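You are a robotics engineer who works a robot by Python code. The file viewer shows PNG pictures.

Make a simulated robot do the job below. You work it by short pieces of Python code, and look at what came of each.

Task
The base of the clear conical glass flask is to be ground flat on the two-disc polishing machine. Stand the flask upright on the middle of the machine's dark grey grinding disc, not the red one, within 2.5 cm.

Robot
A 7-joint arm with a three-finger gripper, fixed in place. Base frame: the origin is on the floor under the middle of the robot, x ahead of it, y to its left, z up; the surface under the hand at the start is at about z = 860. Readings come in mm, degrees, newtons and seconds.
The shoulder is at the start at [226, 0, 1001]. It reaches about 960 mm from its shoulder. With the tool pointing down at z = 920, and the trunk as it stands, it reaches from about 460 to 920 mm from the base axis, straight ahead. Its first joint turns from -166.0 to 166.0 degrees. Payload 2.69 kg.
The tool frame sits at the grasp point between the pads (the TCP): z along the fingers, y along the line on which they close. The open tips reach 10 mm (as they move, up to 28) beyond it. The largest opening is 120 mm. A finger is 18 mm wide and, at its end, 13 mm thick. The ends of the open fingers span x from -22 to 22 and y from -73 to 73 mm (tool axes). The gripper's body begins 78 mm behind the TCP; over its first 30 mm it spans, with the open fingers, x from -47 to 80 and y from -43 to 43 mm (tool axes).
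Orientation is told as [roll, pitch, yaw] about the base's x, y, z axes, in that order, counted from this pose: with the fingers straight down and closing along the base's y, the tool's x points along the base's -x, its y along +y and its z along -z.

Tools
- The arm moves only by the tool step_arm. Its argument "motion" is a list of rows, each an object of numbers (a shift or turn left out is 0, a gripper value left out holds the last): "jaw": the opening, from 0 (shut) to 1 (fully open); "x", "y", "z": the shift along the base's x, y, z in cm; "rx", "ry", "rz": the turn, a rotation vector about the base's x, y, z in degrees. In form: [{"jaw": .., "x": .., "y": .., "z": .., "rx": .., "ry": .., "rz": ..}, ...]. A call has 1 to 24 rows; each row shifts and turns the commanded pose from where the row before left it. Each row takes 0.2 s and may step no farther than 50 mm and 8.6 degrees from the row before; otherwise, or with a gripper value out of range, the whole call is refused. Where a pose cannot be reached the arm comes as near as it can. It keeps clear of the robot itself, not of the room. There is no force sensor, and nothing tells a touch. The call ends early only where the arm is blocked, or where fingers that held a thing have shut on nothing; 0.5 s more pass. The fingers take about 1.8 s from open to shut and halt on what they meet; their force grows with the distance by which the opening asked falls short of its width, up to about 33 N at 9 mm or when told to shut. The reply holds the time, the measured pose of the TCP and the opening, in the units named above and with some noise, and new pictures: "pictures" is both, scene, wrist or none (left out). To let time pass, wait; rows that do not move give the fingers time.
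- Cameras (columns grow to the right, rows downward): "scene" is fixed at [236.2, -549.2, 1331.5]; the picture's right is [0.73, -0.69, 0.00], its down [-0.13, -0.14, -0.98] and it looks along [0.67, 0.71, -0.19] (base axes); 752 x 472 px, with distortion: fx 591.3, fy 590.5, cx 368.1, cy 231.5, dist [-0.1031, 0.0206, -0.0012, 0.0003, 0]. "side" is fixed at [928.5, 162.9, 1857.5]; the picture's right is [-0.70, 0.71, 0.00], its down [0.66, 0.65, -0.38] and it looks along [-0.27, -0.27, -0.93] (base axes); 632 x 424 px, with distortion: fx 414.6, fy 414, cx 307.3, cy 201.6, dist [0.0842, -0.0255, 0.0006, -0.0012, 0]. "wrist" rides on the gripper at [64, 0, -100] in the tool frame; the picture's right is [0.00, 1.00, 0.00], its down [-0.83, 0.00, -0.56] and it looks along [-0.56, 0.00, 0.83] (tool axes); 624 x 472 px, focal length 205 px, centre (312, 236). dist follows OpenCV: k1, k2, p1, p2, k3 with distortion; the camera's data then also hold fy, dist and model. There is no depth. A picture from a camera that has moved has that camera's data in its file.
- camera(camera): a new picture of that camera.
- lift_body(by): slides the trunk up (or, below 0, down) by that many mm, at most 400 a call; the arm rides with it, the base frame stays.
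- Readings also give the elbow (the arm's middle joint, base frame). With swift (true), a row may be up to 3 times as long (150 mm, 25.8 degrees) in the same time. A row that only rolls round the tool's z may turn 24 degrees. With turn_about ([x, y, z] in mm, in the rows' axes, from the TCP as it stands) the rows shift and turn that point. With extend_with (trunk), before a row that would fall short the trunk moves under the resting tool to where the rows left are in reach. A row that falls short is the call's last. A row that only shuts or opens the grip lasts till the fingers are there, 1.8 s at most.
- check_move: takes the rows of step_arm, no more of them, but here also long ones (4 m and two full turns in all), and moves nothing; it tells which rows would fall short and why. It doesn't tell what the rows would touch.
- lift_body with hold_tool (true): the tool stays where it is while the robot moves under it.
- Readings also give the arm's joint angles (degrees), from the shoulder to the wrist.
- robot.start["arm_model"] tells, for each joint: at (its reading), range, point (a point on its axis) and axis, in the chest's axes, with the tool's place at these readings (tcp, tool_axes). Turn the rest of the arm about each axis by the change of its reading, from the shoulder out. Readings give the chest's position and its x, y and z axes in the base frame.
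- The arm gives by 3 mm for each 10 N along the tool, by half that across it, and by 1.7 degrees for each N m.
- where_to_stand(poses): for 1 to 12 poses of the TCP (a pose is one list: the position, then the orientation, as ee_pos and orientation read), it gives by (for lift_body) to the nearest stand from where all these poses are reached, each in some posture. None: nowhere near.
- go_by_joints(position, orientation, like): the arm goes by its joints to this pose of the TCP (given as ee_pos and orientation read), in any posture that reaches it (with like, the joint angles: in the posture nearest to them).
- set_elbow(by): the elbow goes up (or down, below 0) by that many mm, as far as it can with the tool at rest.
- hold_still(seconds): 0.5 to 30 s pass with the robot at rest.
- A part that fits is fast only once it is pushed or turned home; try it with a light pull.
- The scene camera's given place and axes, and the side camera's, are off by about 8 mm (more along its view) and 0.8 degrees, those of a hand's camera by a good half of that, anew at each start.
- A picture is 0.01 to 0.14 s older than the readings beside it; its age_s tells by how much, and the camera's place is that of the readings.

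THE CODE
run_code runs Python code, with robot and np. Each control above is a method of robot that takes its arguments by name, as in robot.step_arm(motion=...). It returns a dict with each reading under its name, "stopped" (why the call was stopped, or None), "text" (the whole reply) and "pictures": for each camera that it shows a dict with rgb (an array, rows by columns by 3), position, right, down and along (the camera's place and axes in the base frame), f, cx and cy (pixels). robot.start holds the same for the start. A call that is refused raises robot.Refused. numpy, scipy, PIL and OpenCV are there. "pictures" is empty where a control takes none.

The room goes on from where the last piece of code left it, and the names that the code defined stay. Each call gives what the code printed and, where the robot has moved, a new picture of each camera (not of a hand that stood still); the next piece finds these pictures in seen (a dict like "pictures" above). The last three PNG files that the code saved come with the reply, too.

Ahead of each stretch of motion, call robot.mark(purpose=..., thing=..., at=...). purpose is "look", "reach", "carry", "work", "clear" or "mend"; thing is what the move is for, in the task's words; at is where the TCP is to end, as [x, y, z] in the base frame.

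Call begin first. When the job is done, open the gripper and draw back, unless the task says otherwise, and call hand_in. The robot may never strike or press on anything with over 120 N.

Request:
begin()

```text
The code runs in /workdir/runs/start0.
time_s: 0.0
ee_pos: [626.6, -18.7, 1101.2]
orientation: [0.0, 0.0, -0.1]
grip_width: 120.1
joint angles: [58.8, 114.5, -57.4, 98.4, -57.9, 115.2, -125.9]
elbow: [417.8, -258.8, 1167.2]
trunk travel left (down, up): [-578.0, 35.0]
chest position: [125.4, 0.2, 1002.3]
chest axes: [[1.0, 0.0, 0.0], [0.0, 1.0, 0.0], [0.0, 0.0, 1.0]]
at 0 s; pictures: scene, wrist, side
```

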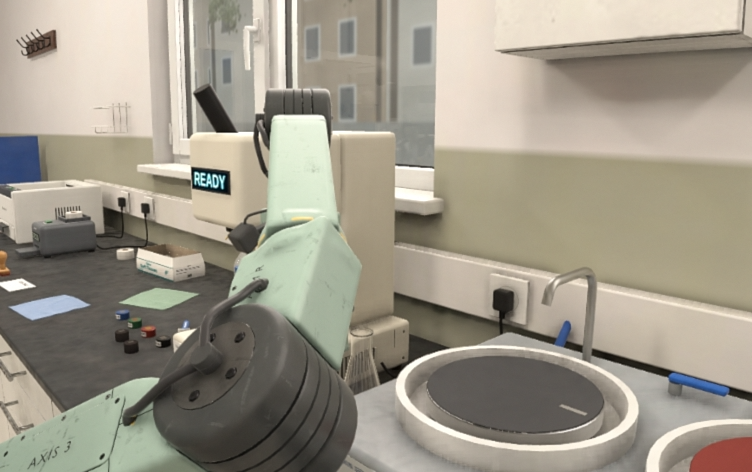

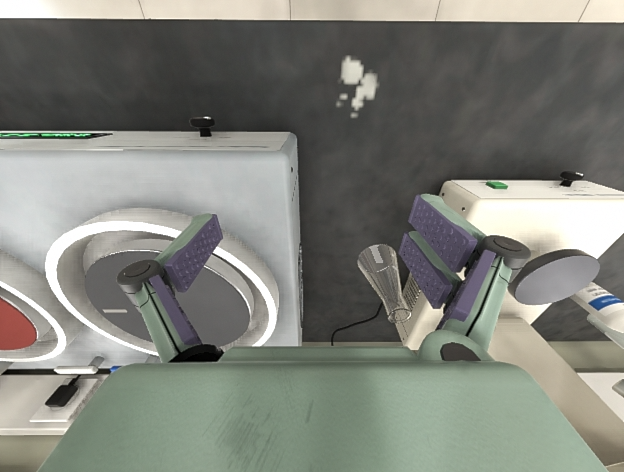

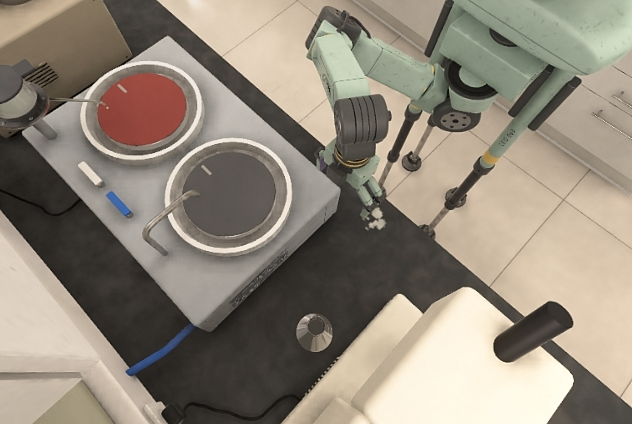

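```python
from PIL import Image
import cv2
s=robot.start
print({k:v for k,v in s.items() if k!='pictures'})
for k,p in s['pictures'].items():
    print(k,{a:b for a,b in p.items() if a!='rgb'})
def crop(p,box,sc,name):
    im=Image.fromarray(p['rgb']).crop(box); im=im.resize((im.width*sc,im.height*sc),Image.LANCZOS); im.save(name)
P=s['pictures']
crop(P['scene'],(320,300,420,420),8,'a.png')
crop(P['side'],(270,290,370,380),10,'b.png')
crop(P['wrist'],(340,225,440,345),8,'c.png')
```

```text
{'stopped': None, 'text': 'time_s: 0.0\nee_pos: [626.6, -18.7, 1101.2]\norientation: [0.0, 0.0, -0.1]\ngrip_width: 120.1\njoint angles: [58.8, 114.5, -57.4, 98.4, -57.9, 115.2, -125.9]\nelbow: [417.8, -258.8, 1167.2]\ntrunk travel left (down, up): [-578.0, 35.0]\nchest position: [125.4, 0.2, 1002.3]\nchest axes: [[1.0, 0.0, 0.0], [0.0, 1.0, 0.0], [0.0, 0.0, 1.0]]', 'time_s': 0.0, 'ee_pos': [626.6, -18.7, 1101.2], 'orientation': [0.0, 0.0, -0.1], 'grip_width': 120.1, 'joint angles': [58.8, 114.5, -57.4, 98.4, -57.9, 115.2, -125.9], 'elbow': [417.8, -258.8, 1167.2], 'trunk travel left (down, up)': [-578.0, 35.0], 'chest position': [125.4, 0.2, 1002.3], 'chest axes': [[1.0, 0.0, 0.0], [0.0, 1.0, 0.0], [0.0, 0.0, 1.0]], 'arm_model': {'at': [58.82, 114.46, -57.35, 98.35, -57.91, 115.16, -125.85], 'range': [[-164.0, 164.0], [-66.0, 124.0], [-147.0, 147.0], [2.0, 147.0], [-164.0, 164.0], [-115.0, 115.0], [-172.0, 172.0]], 'point': [[100.0, 0.0, 100.0], [100.0, 0.0, 0.0], [150.9, -84.1, 44.7], [291.0, -258.2, 166.4], [371.6, -197.7, 232.4], [501.3, -18.2, 336.6], [501.3, -18.1, 266.6]], 'axis': [[0.0, 0.0, -1.0], [-0.8555, -0.5177, 0.0], [0.4713, -0.7788, 0.414], [-0.642, 0.0189, 0.7665], [0.5299, 0.7335, 0.4257], [-0.8105, 0.5857, -0.0002], [0.0005, 0.0003, -1.0]], 'slides': [False, False,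 False, False, False, False, False], 'tcp': [501.4, -18.1, 101.2], 'tool_axes': [[-1.0, 0.0, -0.0005], [0.0, 1.0, 0.0003], [0.0005, 0.0003, -1.0]]}}
scene {'position': array([ 236.2, -549.2, 1331.5]), 'right': array([ 0.7275, -0.6861,  0.    ]), 'down': array([-0.1286, -0.1364, -0.9823]), 'along': array([ 0.674 ,  0.7146, -0.1875]), 'f': 591.3, 'cx': 368.1, 'cy': 231.5, 'fy': 590.5, 'dist': array([-0.1031,  0.0206, -0.0012,  0.0003,  0.    ]), 'model': 'radial', 'age_s': 0.073}
wrist {'position': array([ 562.9,  -19.1, 1202.2]), 'right': array([-0.0057,  1.    ,  0.0014]), 'down': array([0.8304, 0.0039, 0.5571]), 'along': array([ 0.5571,  0.0043, -0.8304]), 'f': 204.9, 'cx': 312.0, 'cy': 236.0, 'age_s': 0.034}
side {'position': array([ 928.5,  162.9, 1857.5]), 'right': array([-0.7024,  0.7118,  0.    ]), 'down': array([ 0.6587,  0.65  , -0.3789]), 'along': array([-0.2697, -0.2662, -0.9254]), 'f': 414.6, 'cx': 307.3, 'cy': 201.6, 'fy': 414.0, 'dist': array([ 0.0842, -0.0255,  0.0006, -0.0012,  0.    ]), 'model': 'radial', 'age_s': 0.076}
at 0 s; pictures: a.png, b.png, c.png
```

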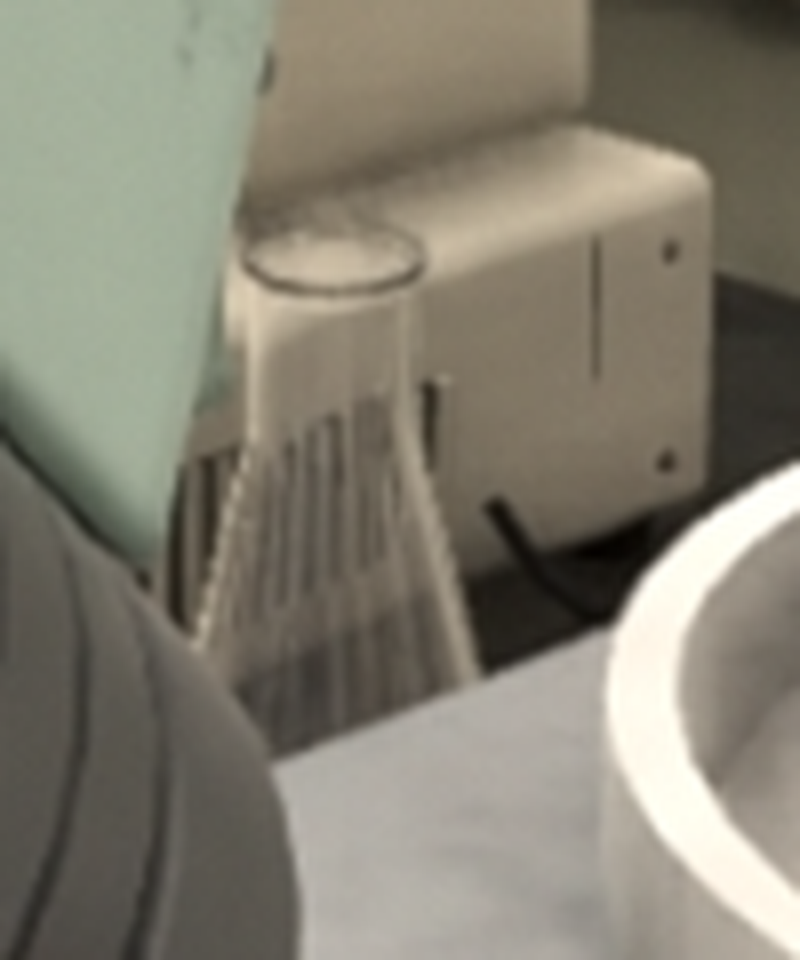

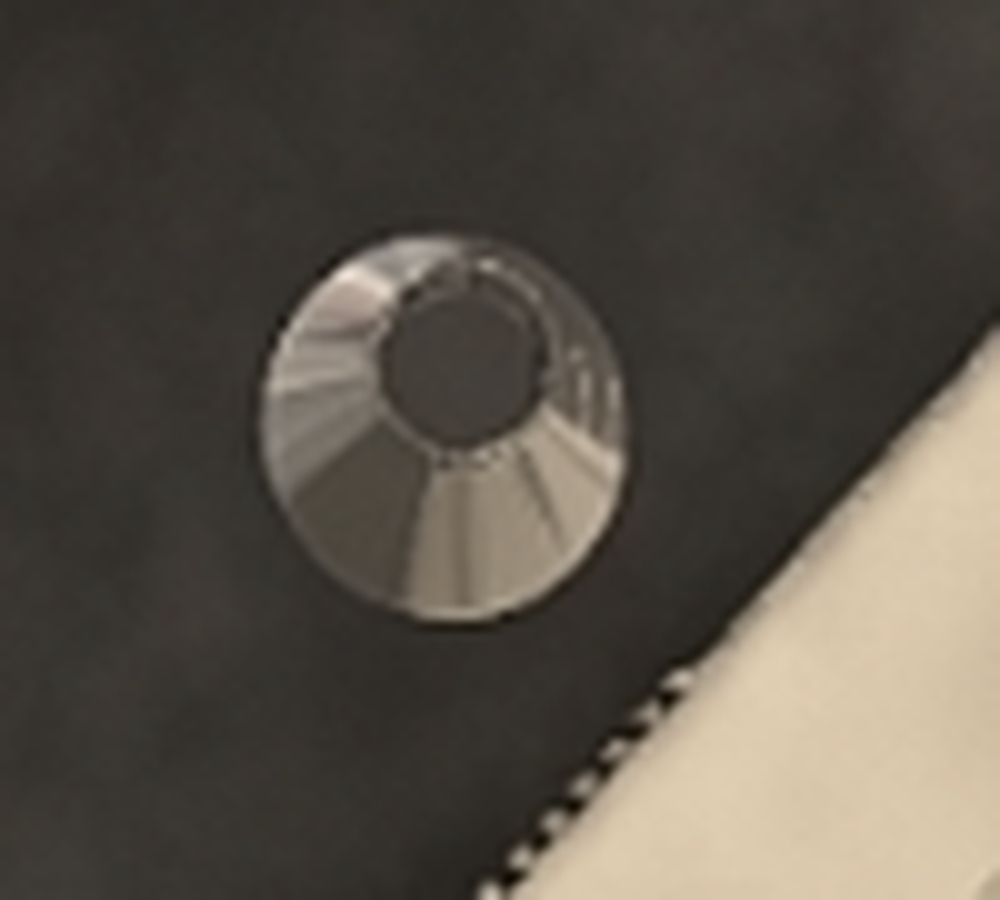

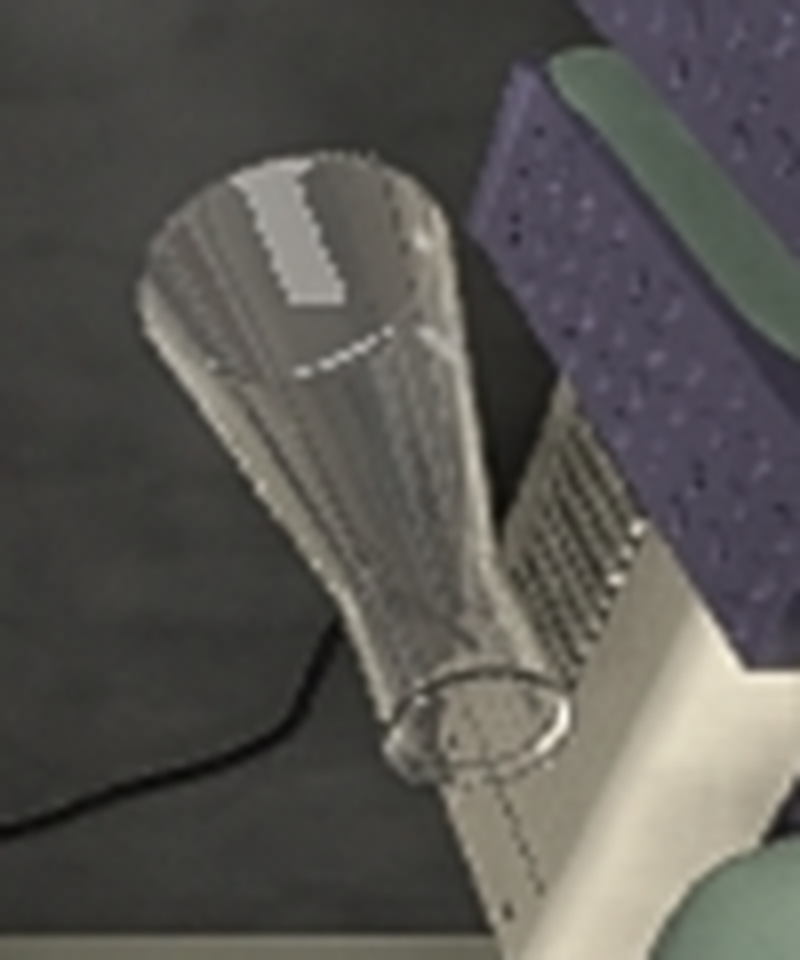

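```python
def ray(p,u,v):
    K=np.array([[p['f'],0,p['cx']],[0,p.get('fy',p['f']),p['cy']],[0,0,1.]])
    d=p.get('dist',None)
    if d is None: x,y=(u-p['cx'])/p['f'],(v-p['cy'])/p['f']
    else: x,y=cv2.undistortPoints(np.array([[[u,v]]],float),K,np.array(d,float))[0,0]
    r=x*np.array(p['right'])+y*np.array(p['down'])+np.array(p['along'])
    return np.array(p['position'],float),r/np.linalg.norm(r)
def proj(p,X):
    X=np.atleast_2d(X).astype(float)-p['position']
    c=np.stack([X@p['right'],X@p['down'],X@p['along']],1)
    K=np.array([[p['f'],0,p['cx']],[0,p.get('fy',p['f']),p['cy']],[0,0,1.]])
    return cv2.projectPoints(c,np.zeros(3),np.zeros(3),K,np.array(p.get('dist',np.zeros(5)),float))[0][:,0]
def tri(rs):
    A=np.zeros((3,3));b=np.zeros(3)
    for o,d in rs:
        M=np.eye(3)-np.outer(d,d);A+=M;b+=M@o
    X=np.linalg.solve(A,b)
    return X,[round(float(np.linalg.norm(np.cross(X-o,d))),1) for o,d in rs]
def onz(p,u,v,z):
    o,d=ray(p,u,v);return o+d*(z-o[2])/d[2]
np.set_printoptions(precision=1,suppress=True)
rs=[ray(P['scene'],361.3,331.8),ray(P['side'],315.7,325.7),ray(P['wrist'],399.3,315.4)]
print(tri(rs),tri(rs[:2]),tri(rs[1:]),tri(rs[::2]))
print('base',onz(P['side'],314,332.3,860),onz(P['wrist'],376.5,258,860),tri([ray(P['side'],314,332.3),ray(P['wrist'],376.5,258)]))
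crop(P['scene'],(380,250,680,472),4,'a.png')
crop(P['side'],(130,120,350,340),5,'b.png')
crop(P['wrist'],(30,190,310,390),4,'c.png')
```

```text
(array([853.5, 119.2, 995.5]), [3.8, 5.3, 5.8]) (array([853. , 116.3, 992.6]), [3.1, 3.1]) (array([ 853.7,  118.9, 1000.1]), [4.8, 4.8]) (array([864. , 130.6, 988.2]), [2.6, 2.6])
base [857.  113.9 860. ] [849.3 122.9 860. ] (array([854.2, 118.9, 857.3]), [5.7, 5.7])
at 0 s; pictures: a.png, b.png, c.png
```

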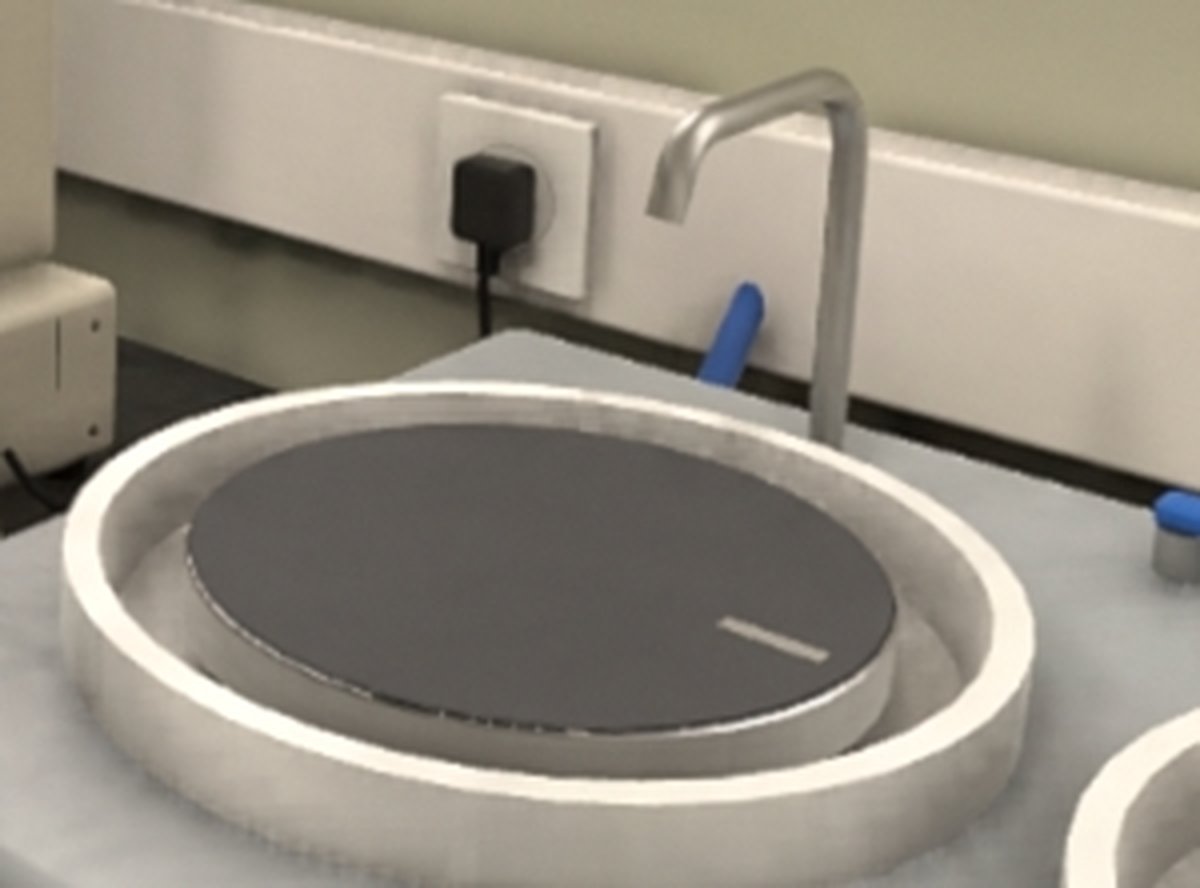

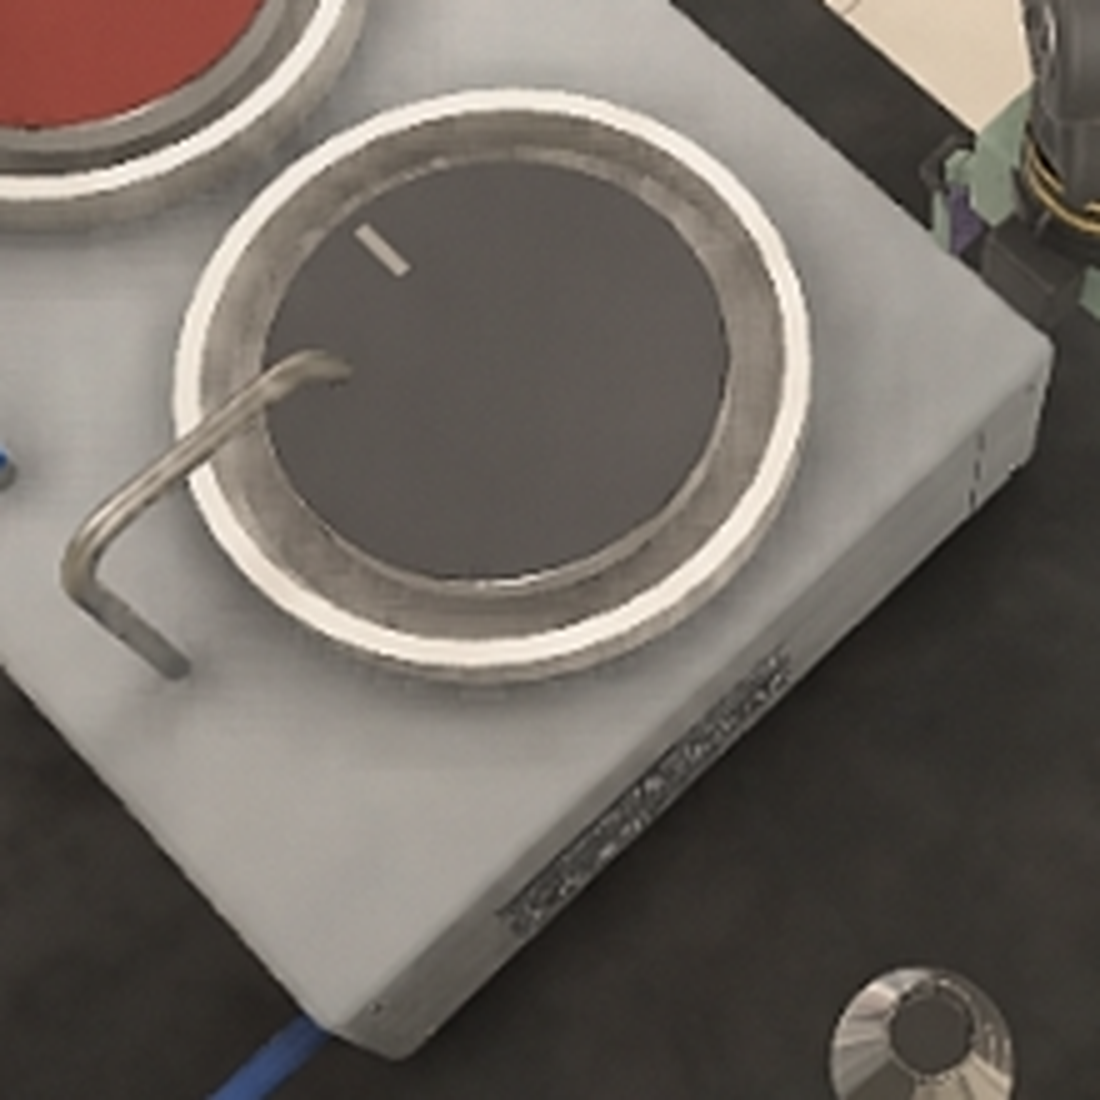

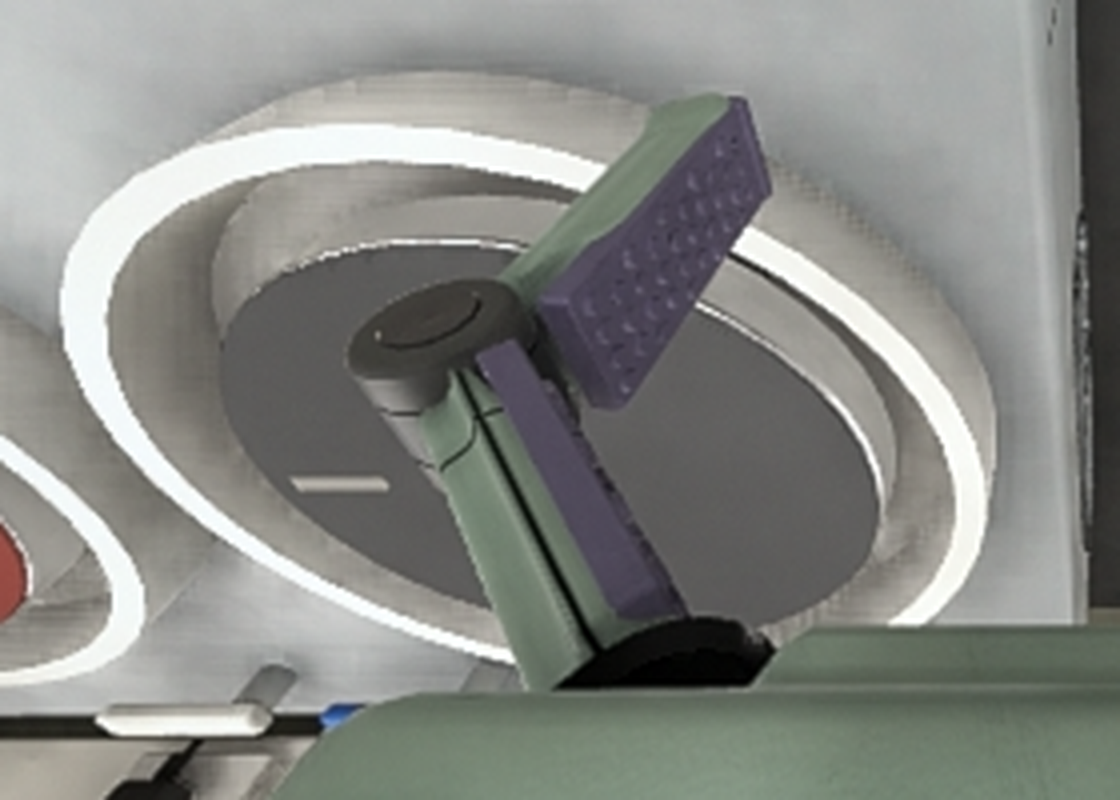

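```python
from scipy.optimize import least_squares
from scipy.spatial.transform import Rotation as Rot
def cc(pts,x0,y0,sc): return np.array(pts,float)/sc+[x0-0.5,y0-0.5]
S=lambda p:cc(p,380,250,4); D=lambda p:cc(p,130,120,5); W=lambda p:cc(p,30,190,4)
cams={'scene':P['scene'],'side':P['side'],'w0':P['wrist']}
pts={
 'mark_in':{'scene':S([722,622]),'side':D([404,272]),'w0':W([388,485])},
 'mark_out':{'scene':S([826,657]),'side':D([361,229]),'w0':W([293,484])},
 'tap':{'scene':S([664,216]),'side':D([345,372])},
 'tap_b1':{'scene':S([700,125]),'side':D([305,364])},
 'tap_b2':{'scene':S([840,85]),'side':D([78,565])},
 'mouth':{'scene':[361.3,331.8],'side':[315.7,325.7],'w0':[399.3,315.4]},
}
circ={'disc':{'scene':S([[188,540],[230,477],[330,436],[480,422],[650,441],[800,497],[880,563],[895,610],[850,672],[750,713],[600,730],[450,712],[300,665],[215,600]]),
 'side':D([[510,161],[620,185],[700,260],[729,360],[700,460],[620,545],[490,581],[380,552],[300,480],[275,310],[330,228],[420,175]]),
 'w0':W([[222,360],[245,300],[320,262],[430,245],[730,325],[820,400],[878,500],[850,580],[790,615],[470,598],[360,548],[270,470]])},
 'ring':{'scene':S([[64,550],[130,450],[270,397],[450,381],[650,400],[850,460],[990,550],[1033,635],[990,715],[850,780],[620,804],[400,775],[200,700],[100,625]]),
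 'side':D([[510,88],[660,125],[770,230],[809,360],[770,510],[650,625],[490,666],[330,625],[220,525],[173,390],[220,240],[350,125]]),
 'w0':W([[60,300],[100,205],[220,143],[370,123],[540,145],[800,255],[930,380],[987,510],[960,590],[400,632],[230,545],[110,430]])}}
def adj(p,q):
    B=np.stack([p['right'],p['down'],p['along']],1)
    B2=B@Rot.from_rotvec(np.radians(q[3:])).as_matrix()
    r=dict(p);r.update(position=p['position']+B@q[:3],right=B2[:,0],down=B2[:,1],along=B2[:,2]);return r
def grp(k): return 0 if k.startswith('scene') else 1 if k.startswith('side') else 2
c0={'disc':[750,-180,1030,100],'ring':[750,-180,1030,135]}
def solve(extra=None):
    pn=list(pts);cn=list(circ)
    x0=np.concatenate([np.zeros(18)]+[tri([ray(cams[c],*uv) for c,uv in pts[n].items()])[0] for n in pn]+[c0[n] for n in cn])
    def unp(x):
        C={k:adj(p,x[6*grp(k):6*grp(k)+6]) for k,p in cams.items()}
        X={n:x[18+3*i:21+3*i] for i,n in enumerate(pn)};o=18+3*len(pn)
        X.update({n:x[o+4*i:o+4*i+4] for i,n in enumerate(cn)});return C,X
    def res(x):
        C,X=unp(x)
        r=list(x[:18]/np.array([4.5,4.5,7,.5,.5,.5]*2+[2.5,2.5,4,.3,.3,.3]))
        for n in pn:
            for c,uv in pts[n].items(): r+=list((proj(C[c],X[n])[0]-uv)/(2 if n.startswith('tap') else .7))
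        for n in cn:
            cx,cy,cz,R=X[n]
            for c,uvs in circ[n].items():
                for uv in uvs:
                    q=onz(C[c],*uv,cz);a=np.arctan2(q[1]-cy,q[0]-cx)
                    e=proj(C[c],[[cx+R*np.cos(t),cy+R*np.sin(t),cz] for t in(a,a+.01)]);t=e[1]-e[0];t/=np.linalg.norm(t)
                    d=uv-e[0];r.append((t[0]*d[1]-t[1]*d[0])/.8)
        if extra: r+=list(extra(C,X))
        return np.array(r)
    o=least_squares(res,x0,loss='soft_l1',f_scale=2)
    C,X=unp(o.x);sd=unp(np.sqrt(np.diag(np.linalg.inv(o.jac.T@o.jac))))[1]
    print('cost',o.cost,len(o.fun),o.x[:18].reshape(3,6))
    for n in X:print(n,X[n],sd[n])
    return C,X,o.x[:18].reshape(3,6)
circ['base']={'side':cc([[262,420],[310,300],[430,235],[560,290],[628,440],[580,565],[455,622],[320,560]],270,290,10),'w0':cc([[138,295],[165,220],[240,170],[320,152],[400,172],[445,225]],340,225,8)}
c0['base']=[854,119,865,42]
ex=lambda C,X:[(X['base'][2]-865)/4,(X['base'][0]-X['mouth'][0])/.5,(X['base'][1]-X['mouth'][1])/.5,(X['disc'][0]-X['ring'][0])/.5,(X['disc'][1]-X['ring'][1])/.5,(X['mark_in'][2]-X['disc'][2])/.5,(X['mark_out'][2]-X['disc'][2])/.5]
C,X,Q=solve(ex)
Image.fromarray(P['side']['rgb']).resize((1580,1060),Image.LANCZOS).save('a.png')
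Image.fromarray(P['wrist']['rgb']).resize((1560,1180),Image.LANCZOS).save('b.png')
Image.fromarray(P['scene']['rgb']).resize((1504,944),Image.LANCZOS).save('c.png')
```

```text
cost 30.1249199448381 145 [[-0.3 -3.4  9.4  0.3 -0.1 -0.3]
 [-1.7  0.3 -0.  -0.2  0.5 -0.6]
 [-0.6 -0.5 -3.6 -0.1 -0.   0.2]]
mark_in [ 791.5 -261.  1035.9] [3.2 3.2 3. ]
mark_out [ 791.2 -291.3 1036.1] [3.2 3.3 3. ]
tap [ 850.5 -200.5 1124. ] [4.7 3.9 3.6]
tap_b1 [ 862.6 -202.5 1149.7] [4.7 3.9 3.6]
tap_b2 [ 965.7 -197.6 1143.4] [4.9 4.  3.8]
mouth [ 852.6  123.  1001.7] [3.7 3.1 3.1]
disc [ 790.6 -200.8 1035.7   98.2] [3.1 2.9 2.9 0.8]
ring [ 790.7 -201.  1036.5  134.3] [3.1 2.9 2.9 1. ]
base [852.6 122.9 860.6  41.6] [3.7 3.1 3.7 0.6]
at 0 s; pictures: a.png, b.png, c.png
```

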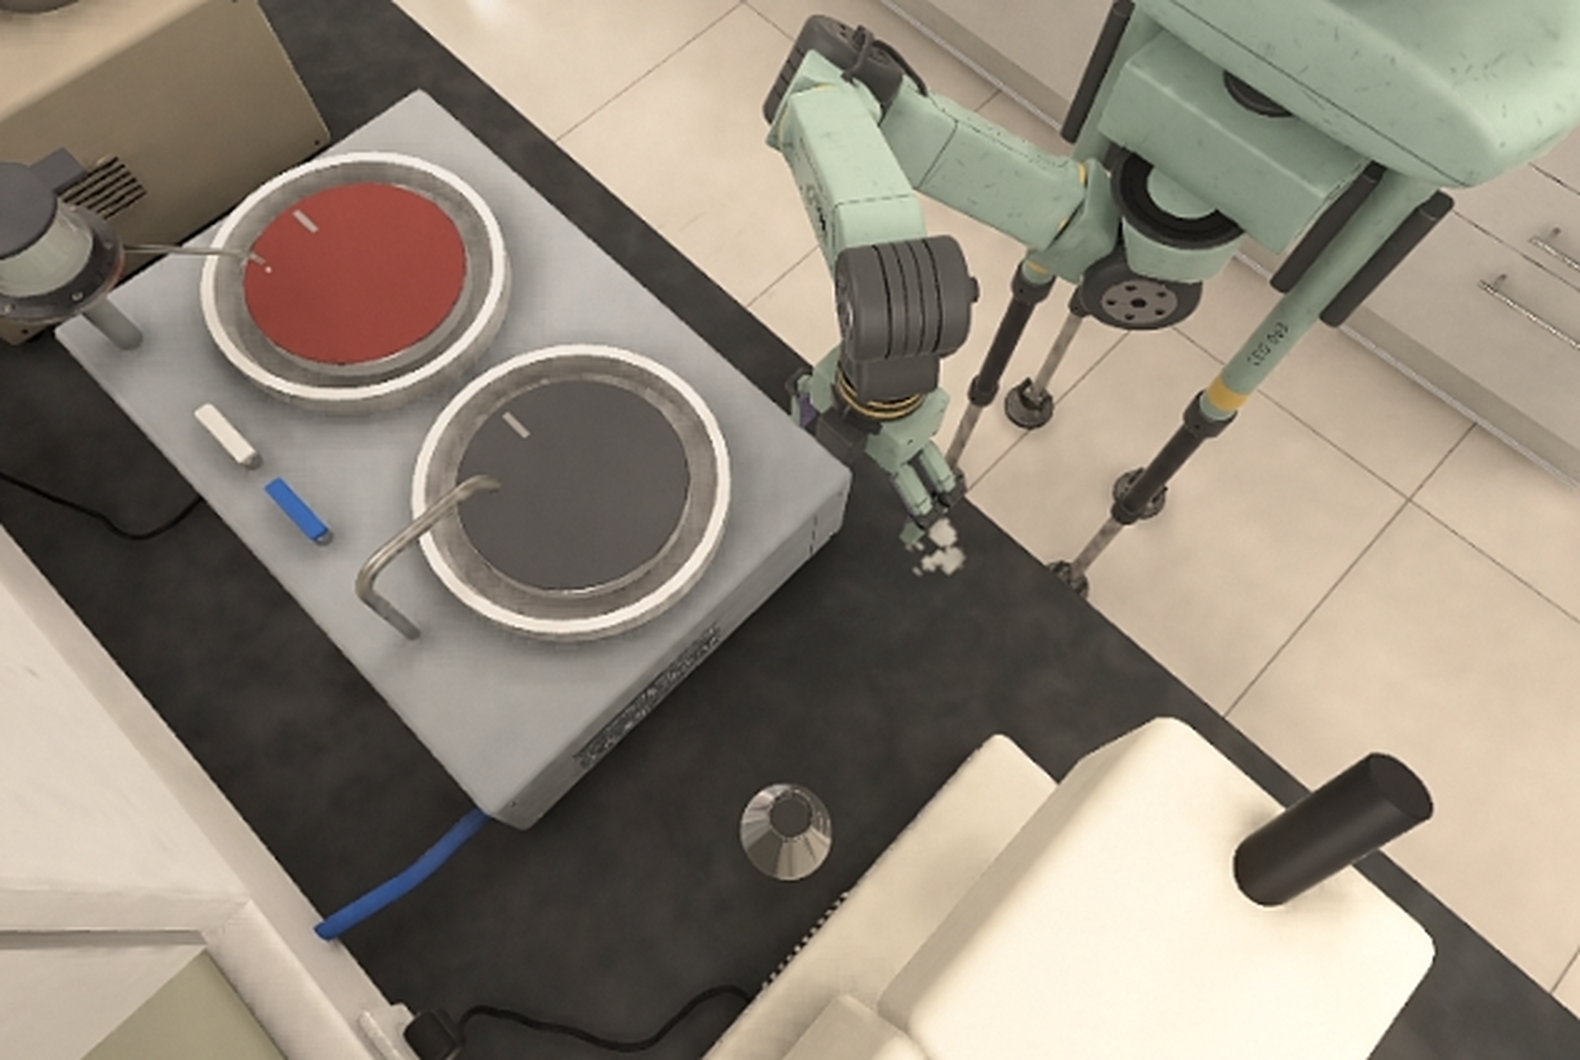

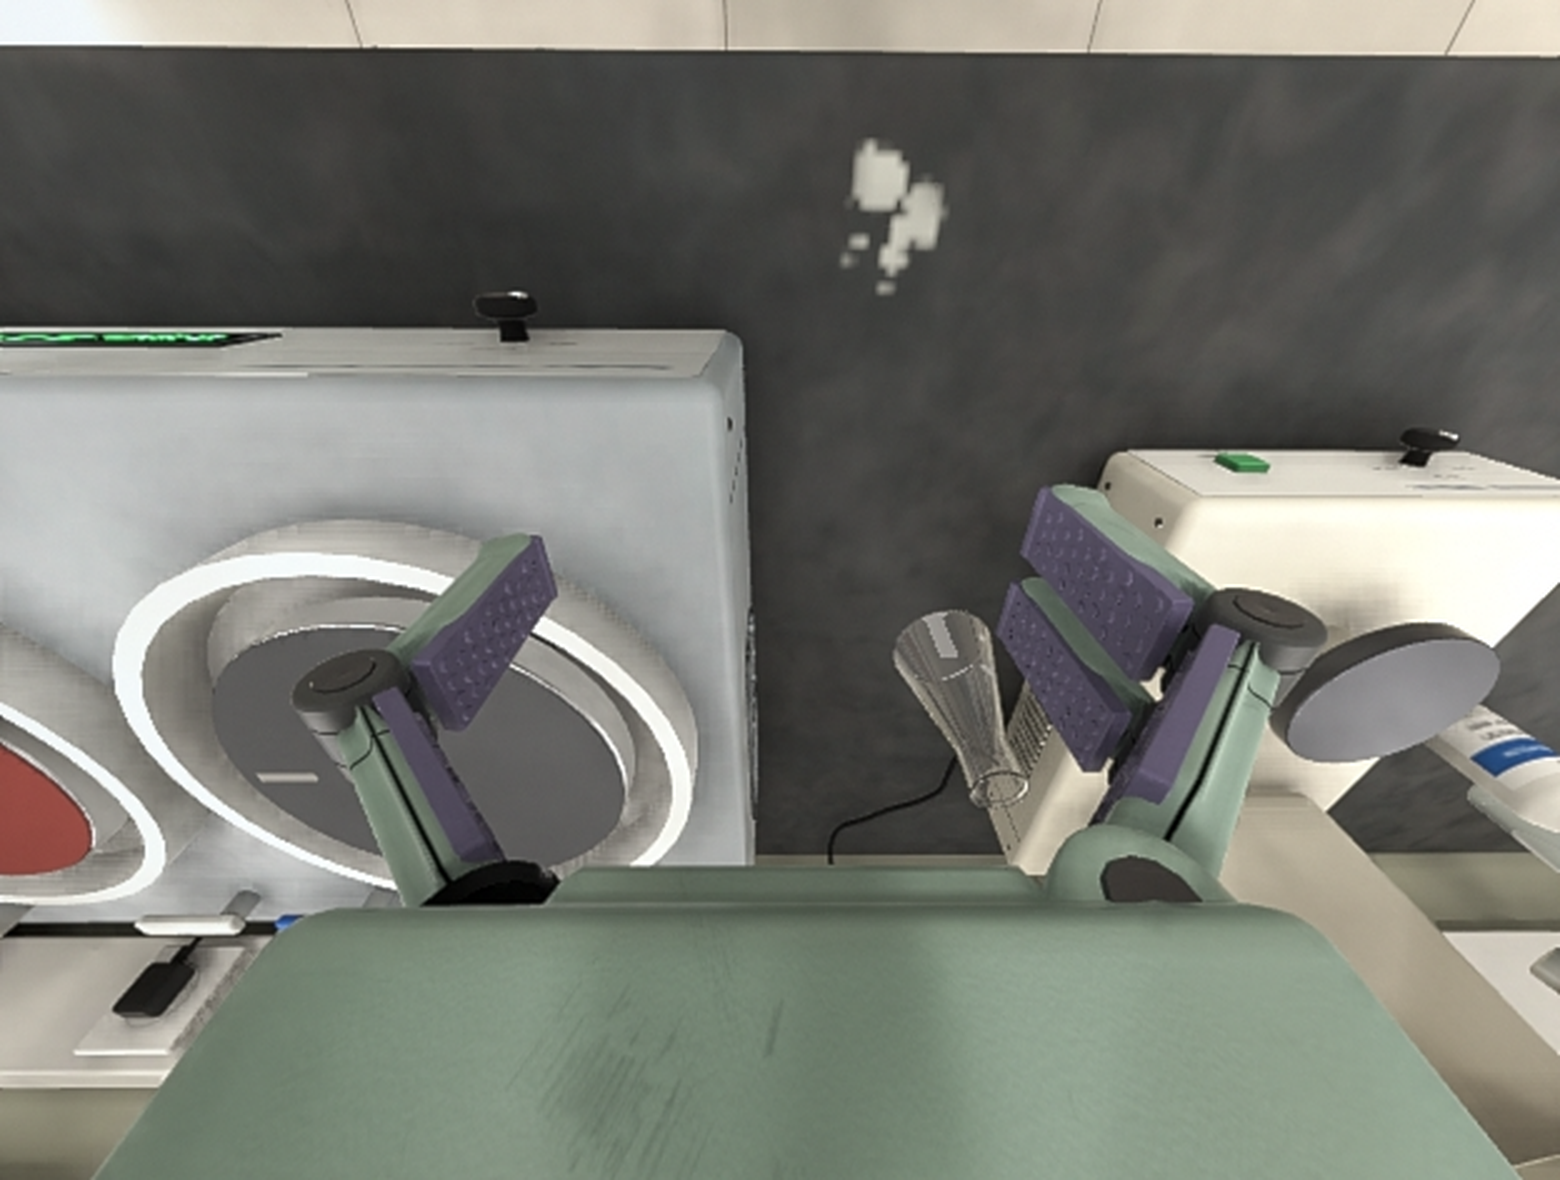

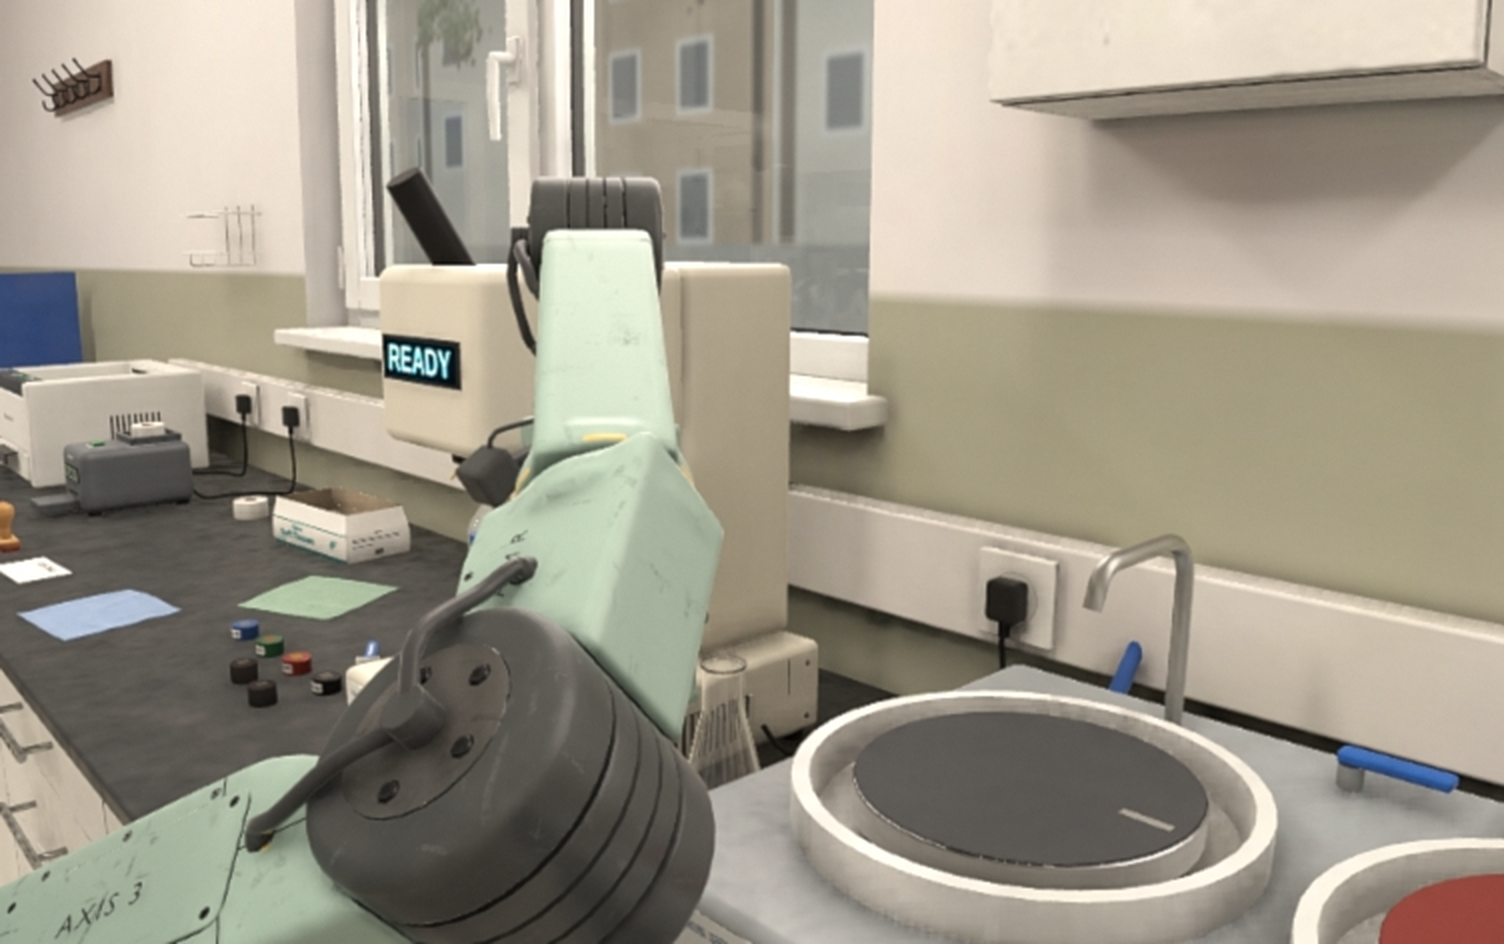

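```python
def onax(p,u,v,ax,val):
    o,d=ray(p,u,v);return o+d*(val-o[ax])/d[ax]
wall=onz(C['w0'],350,341.5,860);print('wall',wall)
cb=onax(C['scene'],547,59.5,0,wall[0]);print('cab back',cb,'front',onz(C['scene'],497,51,cb[2]))
print('tester base corner',tri([ray(C['side'],998/2.5,737/2.5),ray(C['w0'],1190/2.5,500/2.5)]))
print('tester head top corner far',tri([ray(C['side'],1435/2.5,945/2.5),ray(C['scene'],385/2,268/2)]))
h=tri([ray(C['side'],1435/2.5,945/2.5),ray(C['scene'],385/2,268/2)])[0]
print('head near corner',onz(C['side'],1168/2.5,718/2.5,h[2]),onz(C['side'],910/2.5,1020/2.5,h[2]))
print('polisher corner',tri([ray(C['side'],848/2.5,472/2.5),ray(C['w0'],718/2.5,380/2.5)]))
m=X['mouth'];d=(m-C['scene']['position'])@C['scene']['along'];k=d/591.3/8
print('lip',(427-243)*k,'neck',(412-248)*k,'neck len',(435-258)*k/0.94)
def R_of(o): return Rot.from_euler('xyz',o,degrees=True)
cur_p=np.array(s['ee_pos']);cur_R=R_of(s['orientation'])
def row(dp,dR,jaw=None):
    rv=dR.as_rotvec(degrees=True);r=dict(x=dp[0]/10,y=dp[1]/10,z=dp[2]/10,rx=rv[0],ry=rv[1],rz=rv[2])
    r={a:float(b) for a,b in r.items()}
    if jaw is not None:r['jaw']=float(jaw)
    return r
def rows_of(poses,p=None,R=None):
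    p=cur_p if p is None else p;R=cur_R if R is None else R;out=[]
    for q in poses:
        out.append(row(np.array(q[0])-p,q[1]*R.inv(),q[2] if len(q)>2 else None));p=np.array(q[0]);R=q[1]
    return out
for th in(45,55):
    Rg=R_of([0,-th,15]);Rp=R_of([0,-th,0]);g=np.array([852.6,123,988]);a=Rg.apply([0,0,-1])
    print(th,robot.check_move(motion=rows_of([(g-90*a,Rg),(g,Rg),(g+[-30,-10,215],Rg),([790.6,-200.8,1200],Rp),([790.6,-200.8,1164],Rp),([700,-200.8,1230],Rp)]))['text'])
```

```text
wall [1187.4  101.1  860. ]
cab back [1187.4   11.4 1444.9] front [1032.1    8.6 1444.9]
tester base corner (array([674.3, 202.6, 948.7]), [0.5, 0.5])
tester head top corner far (array([ 707.4,  388.5, 1315.3]), [1.9, 1.9])
head near corner [ 707.8  240.8 1315.3] [ 905.7  239.6 1315.3]
polisher corner (array([ 603.4,  -45.2, 1000. ]), [2.9, 2.9])
lip 36.84960116018592 neck 32.84420972973093 neck len 37.710334212262424
45 every row is in reach
55 every row is in reach
at 0 s; pictures: scene, wrist, side
```

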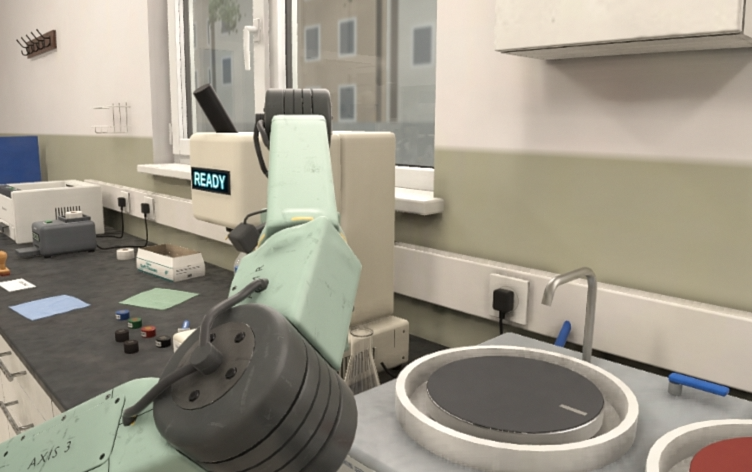

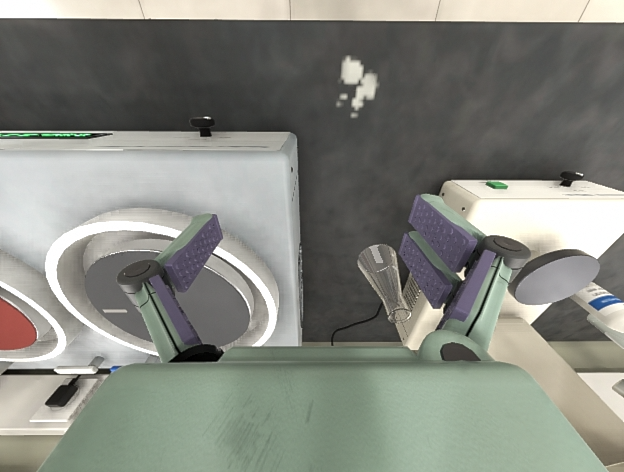

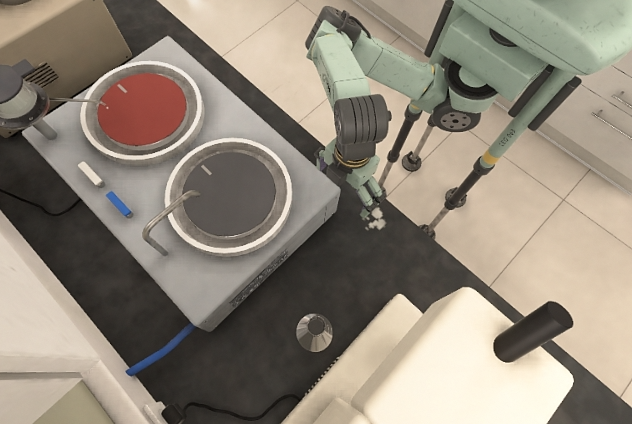

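```python
from scipy.spatial.transform import Slerp
def ease(t): return t*t*(3-2*t)
def go(poses,**k):
    global cur_p,cur_R
    r=robot.step_arm(motion=rows_of(poses),**k);cur_p=np.array(poses[-1][0],float);cur_R=poses[-1][1]
    print(r['text'],r['stopped']);return r
Rg=R_of([0,-55,15]);g=np.array([852.6,123,986.]);a=Rg.apply([0,0,-1]);pre=g-80*a
sl=Slerp([0,1],Rot.concatenate([cur_R,Rg]));N=12;poses=[]
mid=(cur_p+pre)/2+[0,10,20]
for i in range(1,N+1):
    t=ease(i/N);poses.append(((1-t)**2*cur_p+2*t*(1-t)*mid+t*t*pre,sl(t),1-0.35*i/N))
robot.mark(purpose='reach',thing='clear conical glass flask',at=[float(v) for v in g])
r=go(poses)
```

```text
time_s: 2.9
ee_pos: [791.0, 105.6, 1034.0]
orientation: [0.1, -55.2, 15.1]
grip_width: 78.3
joint angles: [54.1, 101.4, -69.2, 120.7, -115.2, 70.1, -120.6]
elbow: [460.5, -263.0, 1084.8]
joints allow a turn about the tool's z of: [330.0, -60.0]
trunk travel left (down, up): [-578.0, 35.0]
chest position: [125.4, 0.1, 1002.3]
chest axes: [[1.0, 0.0, -0.0001], [0.0, 1.0, 0.0002], [0.0001, -0.0002, 1.0]] None
at 3 s; pictures: scene, wrist, side
```

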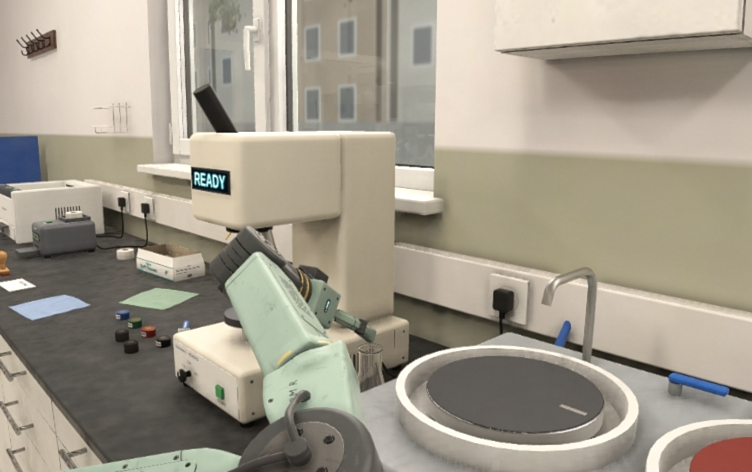

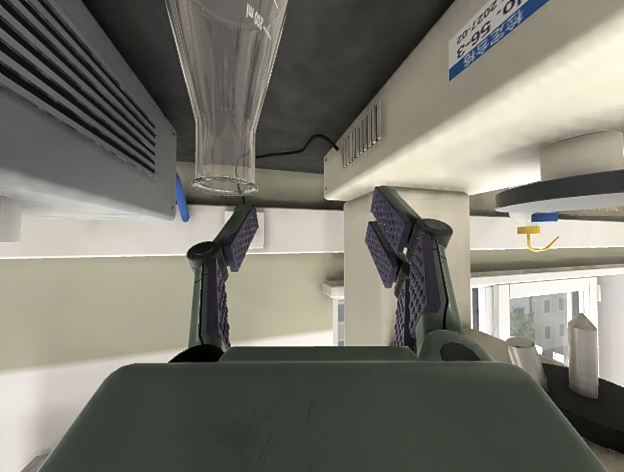

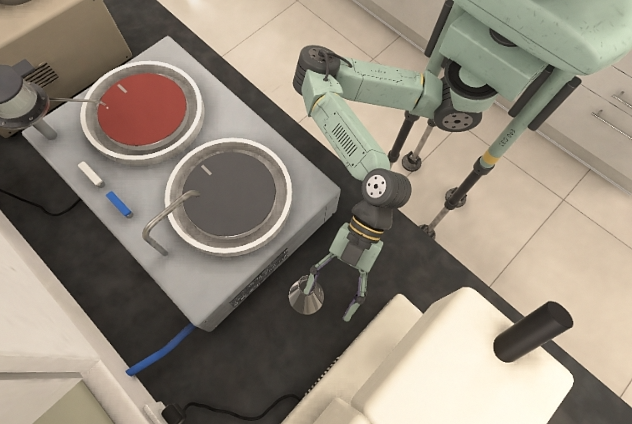

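```python
P1=dict(seen)
P1b={k:robot.camera(camera=k)['pictures'][k] for k in('scene','side','wrist')}
for k in P1b: print(k,np.abs(cv2.GaussianBlur(P1b[k]['rgb'].astype(float)-P1[k]['rgb'],(5,5),0)).max())
print({a:b for a,b in P1b['wrist'].items() if a!='rgb'},{a:b for a,b in P1['wrist'].items() if a!='rgb'})
crop(P1b['scene'],(320,300,420,420),8,'a.png')
crop(P1b['side'],(270,240,380,340),10,'b.png')
crop(P1b['wrist'],(140,0,340,220),5,'c.png')
```

```text
scene 2.10546875
side 2.1484375
wrist 5.88671875
{'position': array([ 676.4,   74.5, 1037.1]), 'right': array([-0.3,  1. , -0. ]), 'down': array([0., 0., 1.]), 'along': array([ 1. ,  0.3, -0. ]), 'f': 204.9, 'cx': 312.0, 'cy': 236.0, 'age_s': 0.019} {'position': array([ 676.4,   74.5, 1037.1]), 'right': array([-0.3,  1. , -0. ]), 'down': array([0., 0., 1.]), 'along': array([ 1. ,  0.3, -0. ]), 'f': 204.9, 'cx': 312.0, 'cy': 236.0, 'age_s': 0.019}
at 3 s; pictures: a.png, b.png, c.png
```

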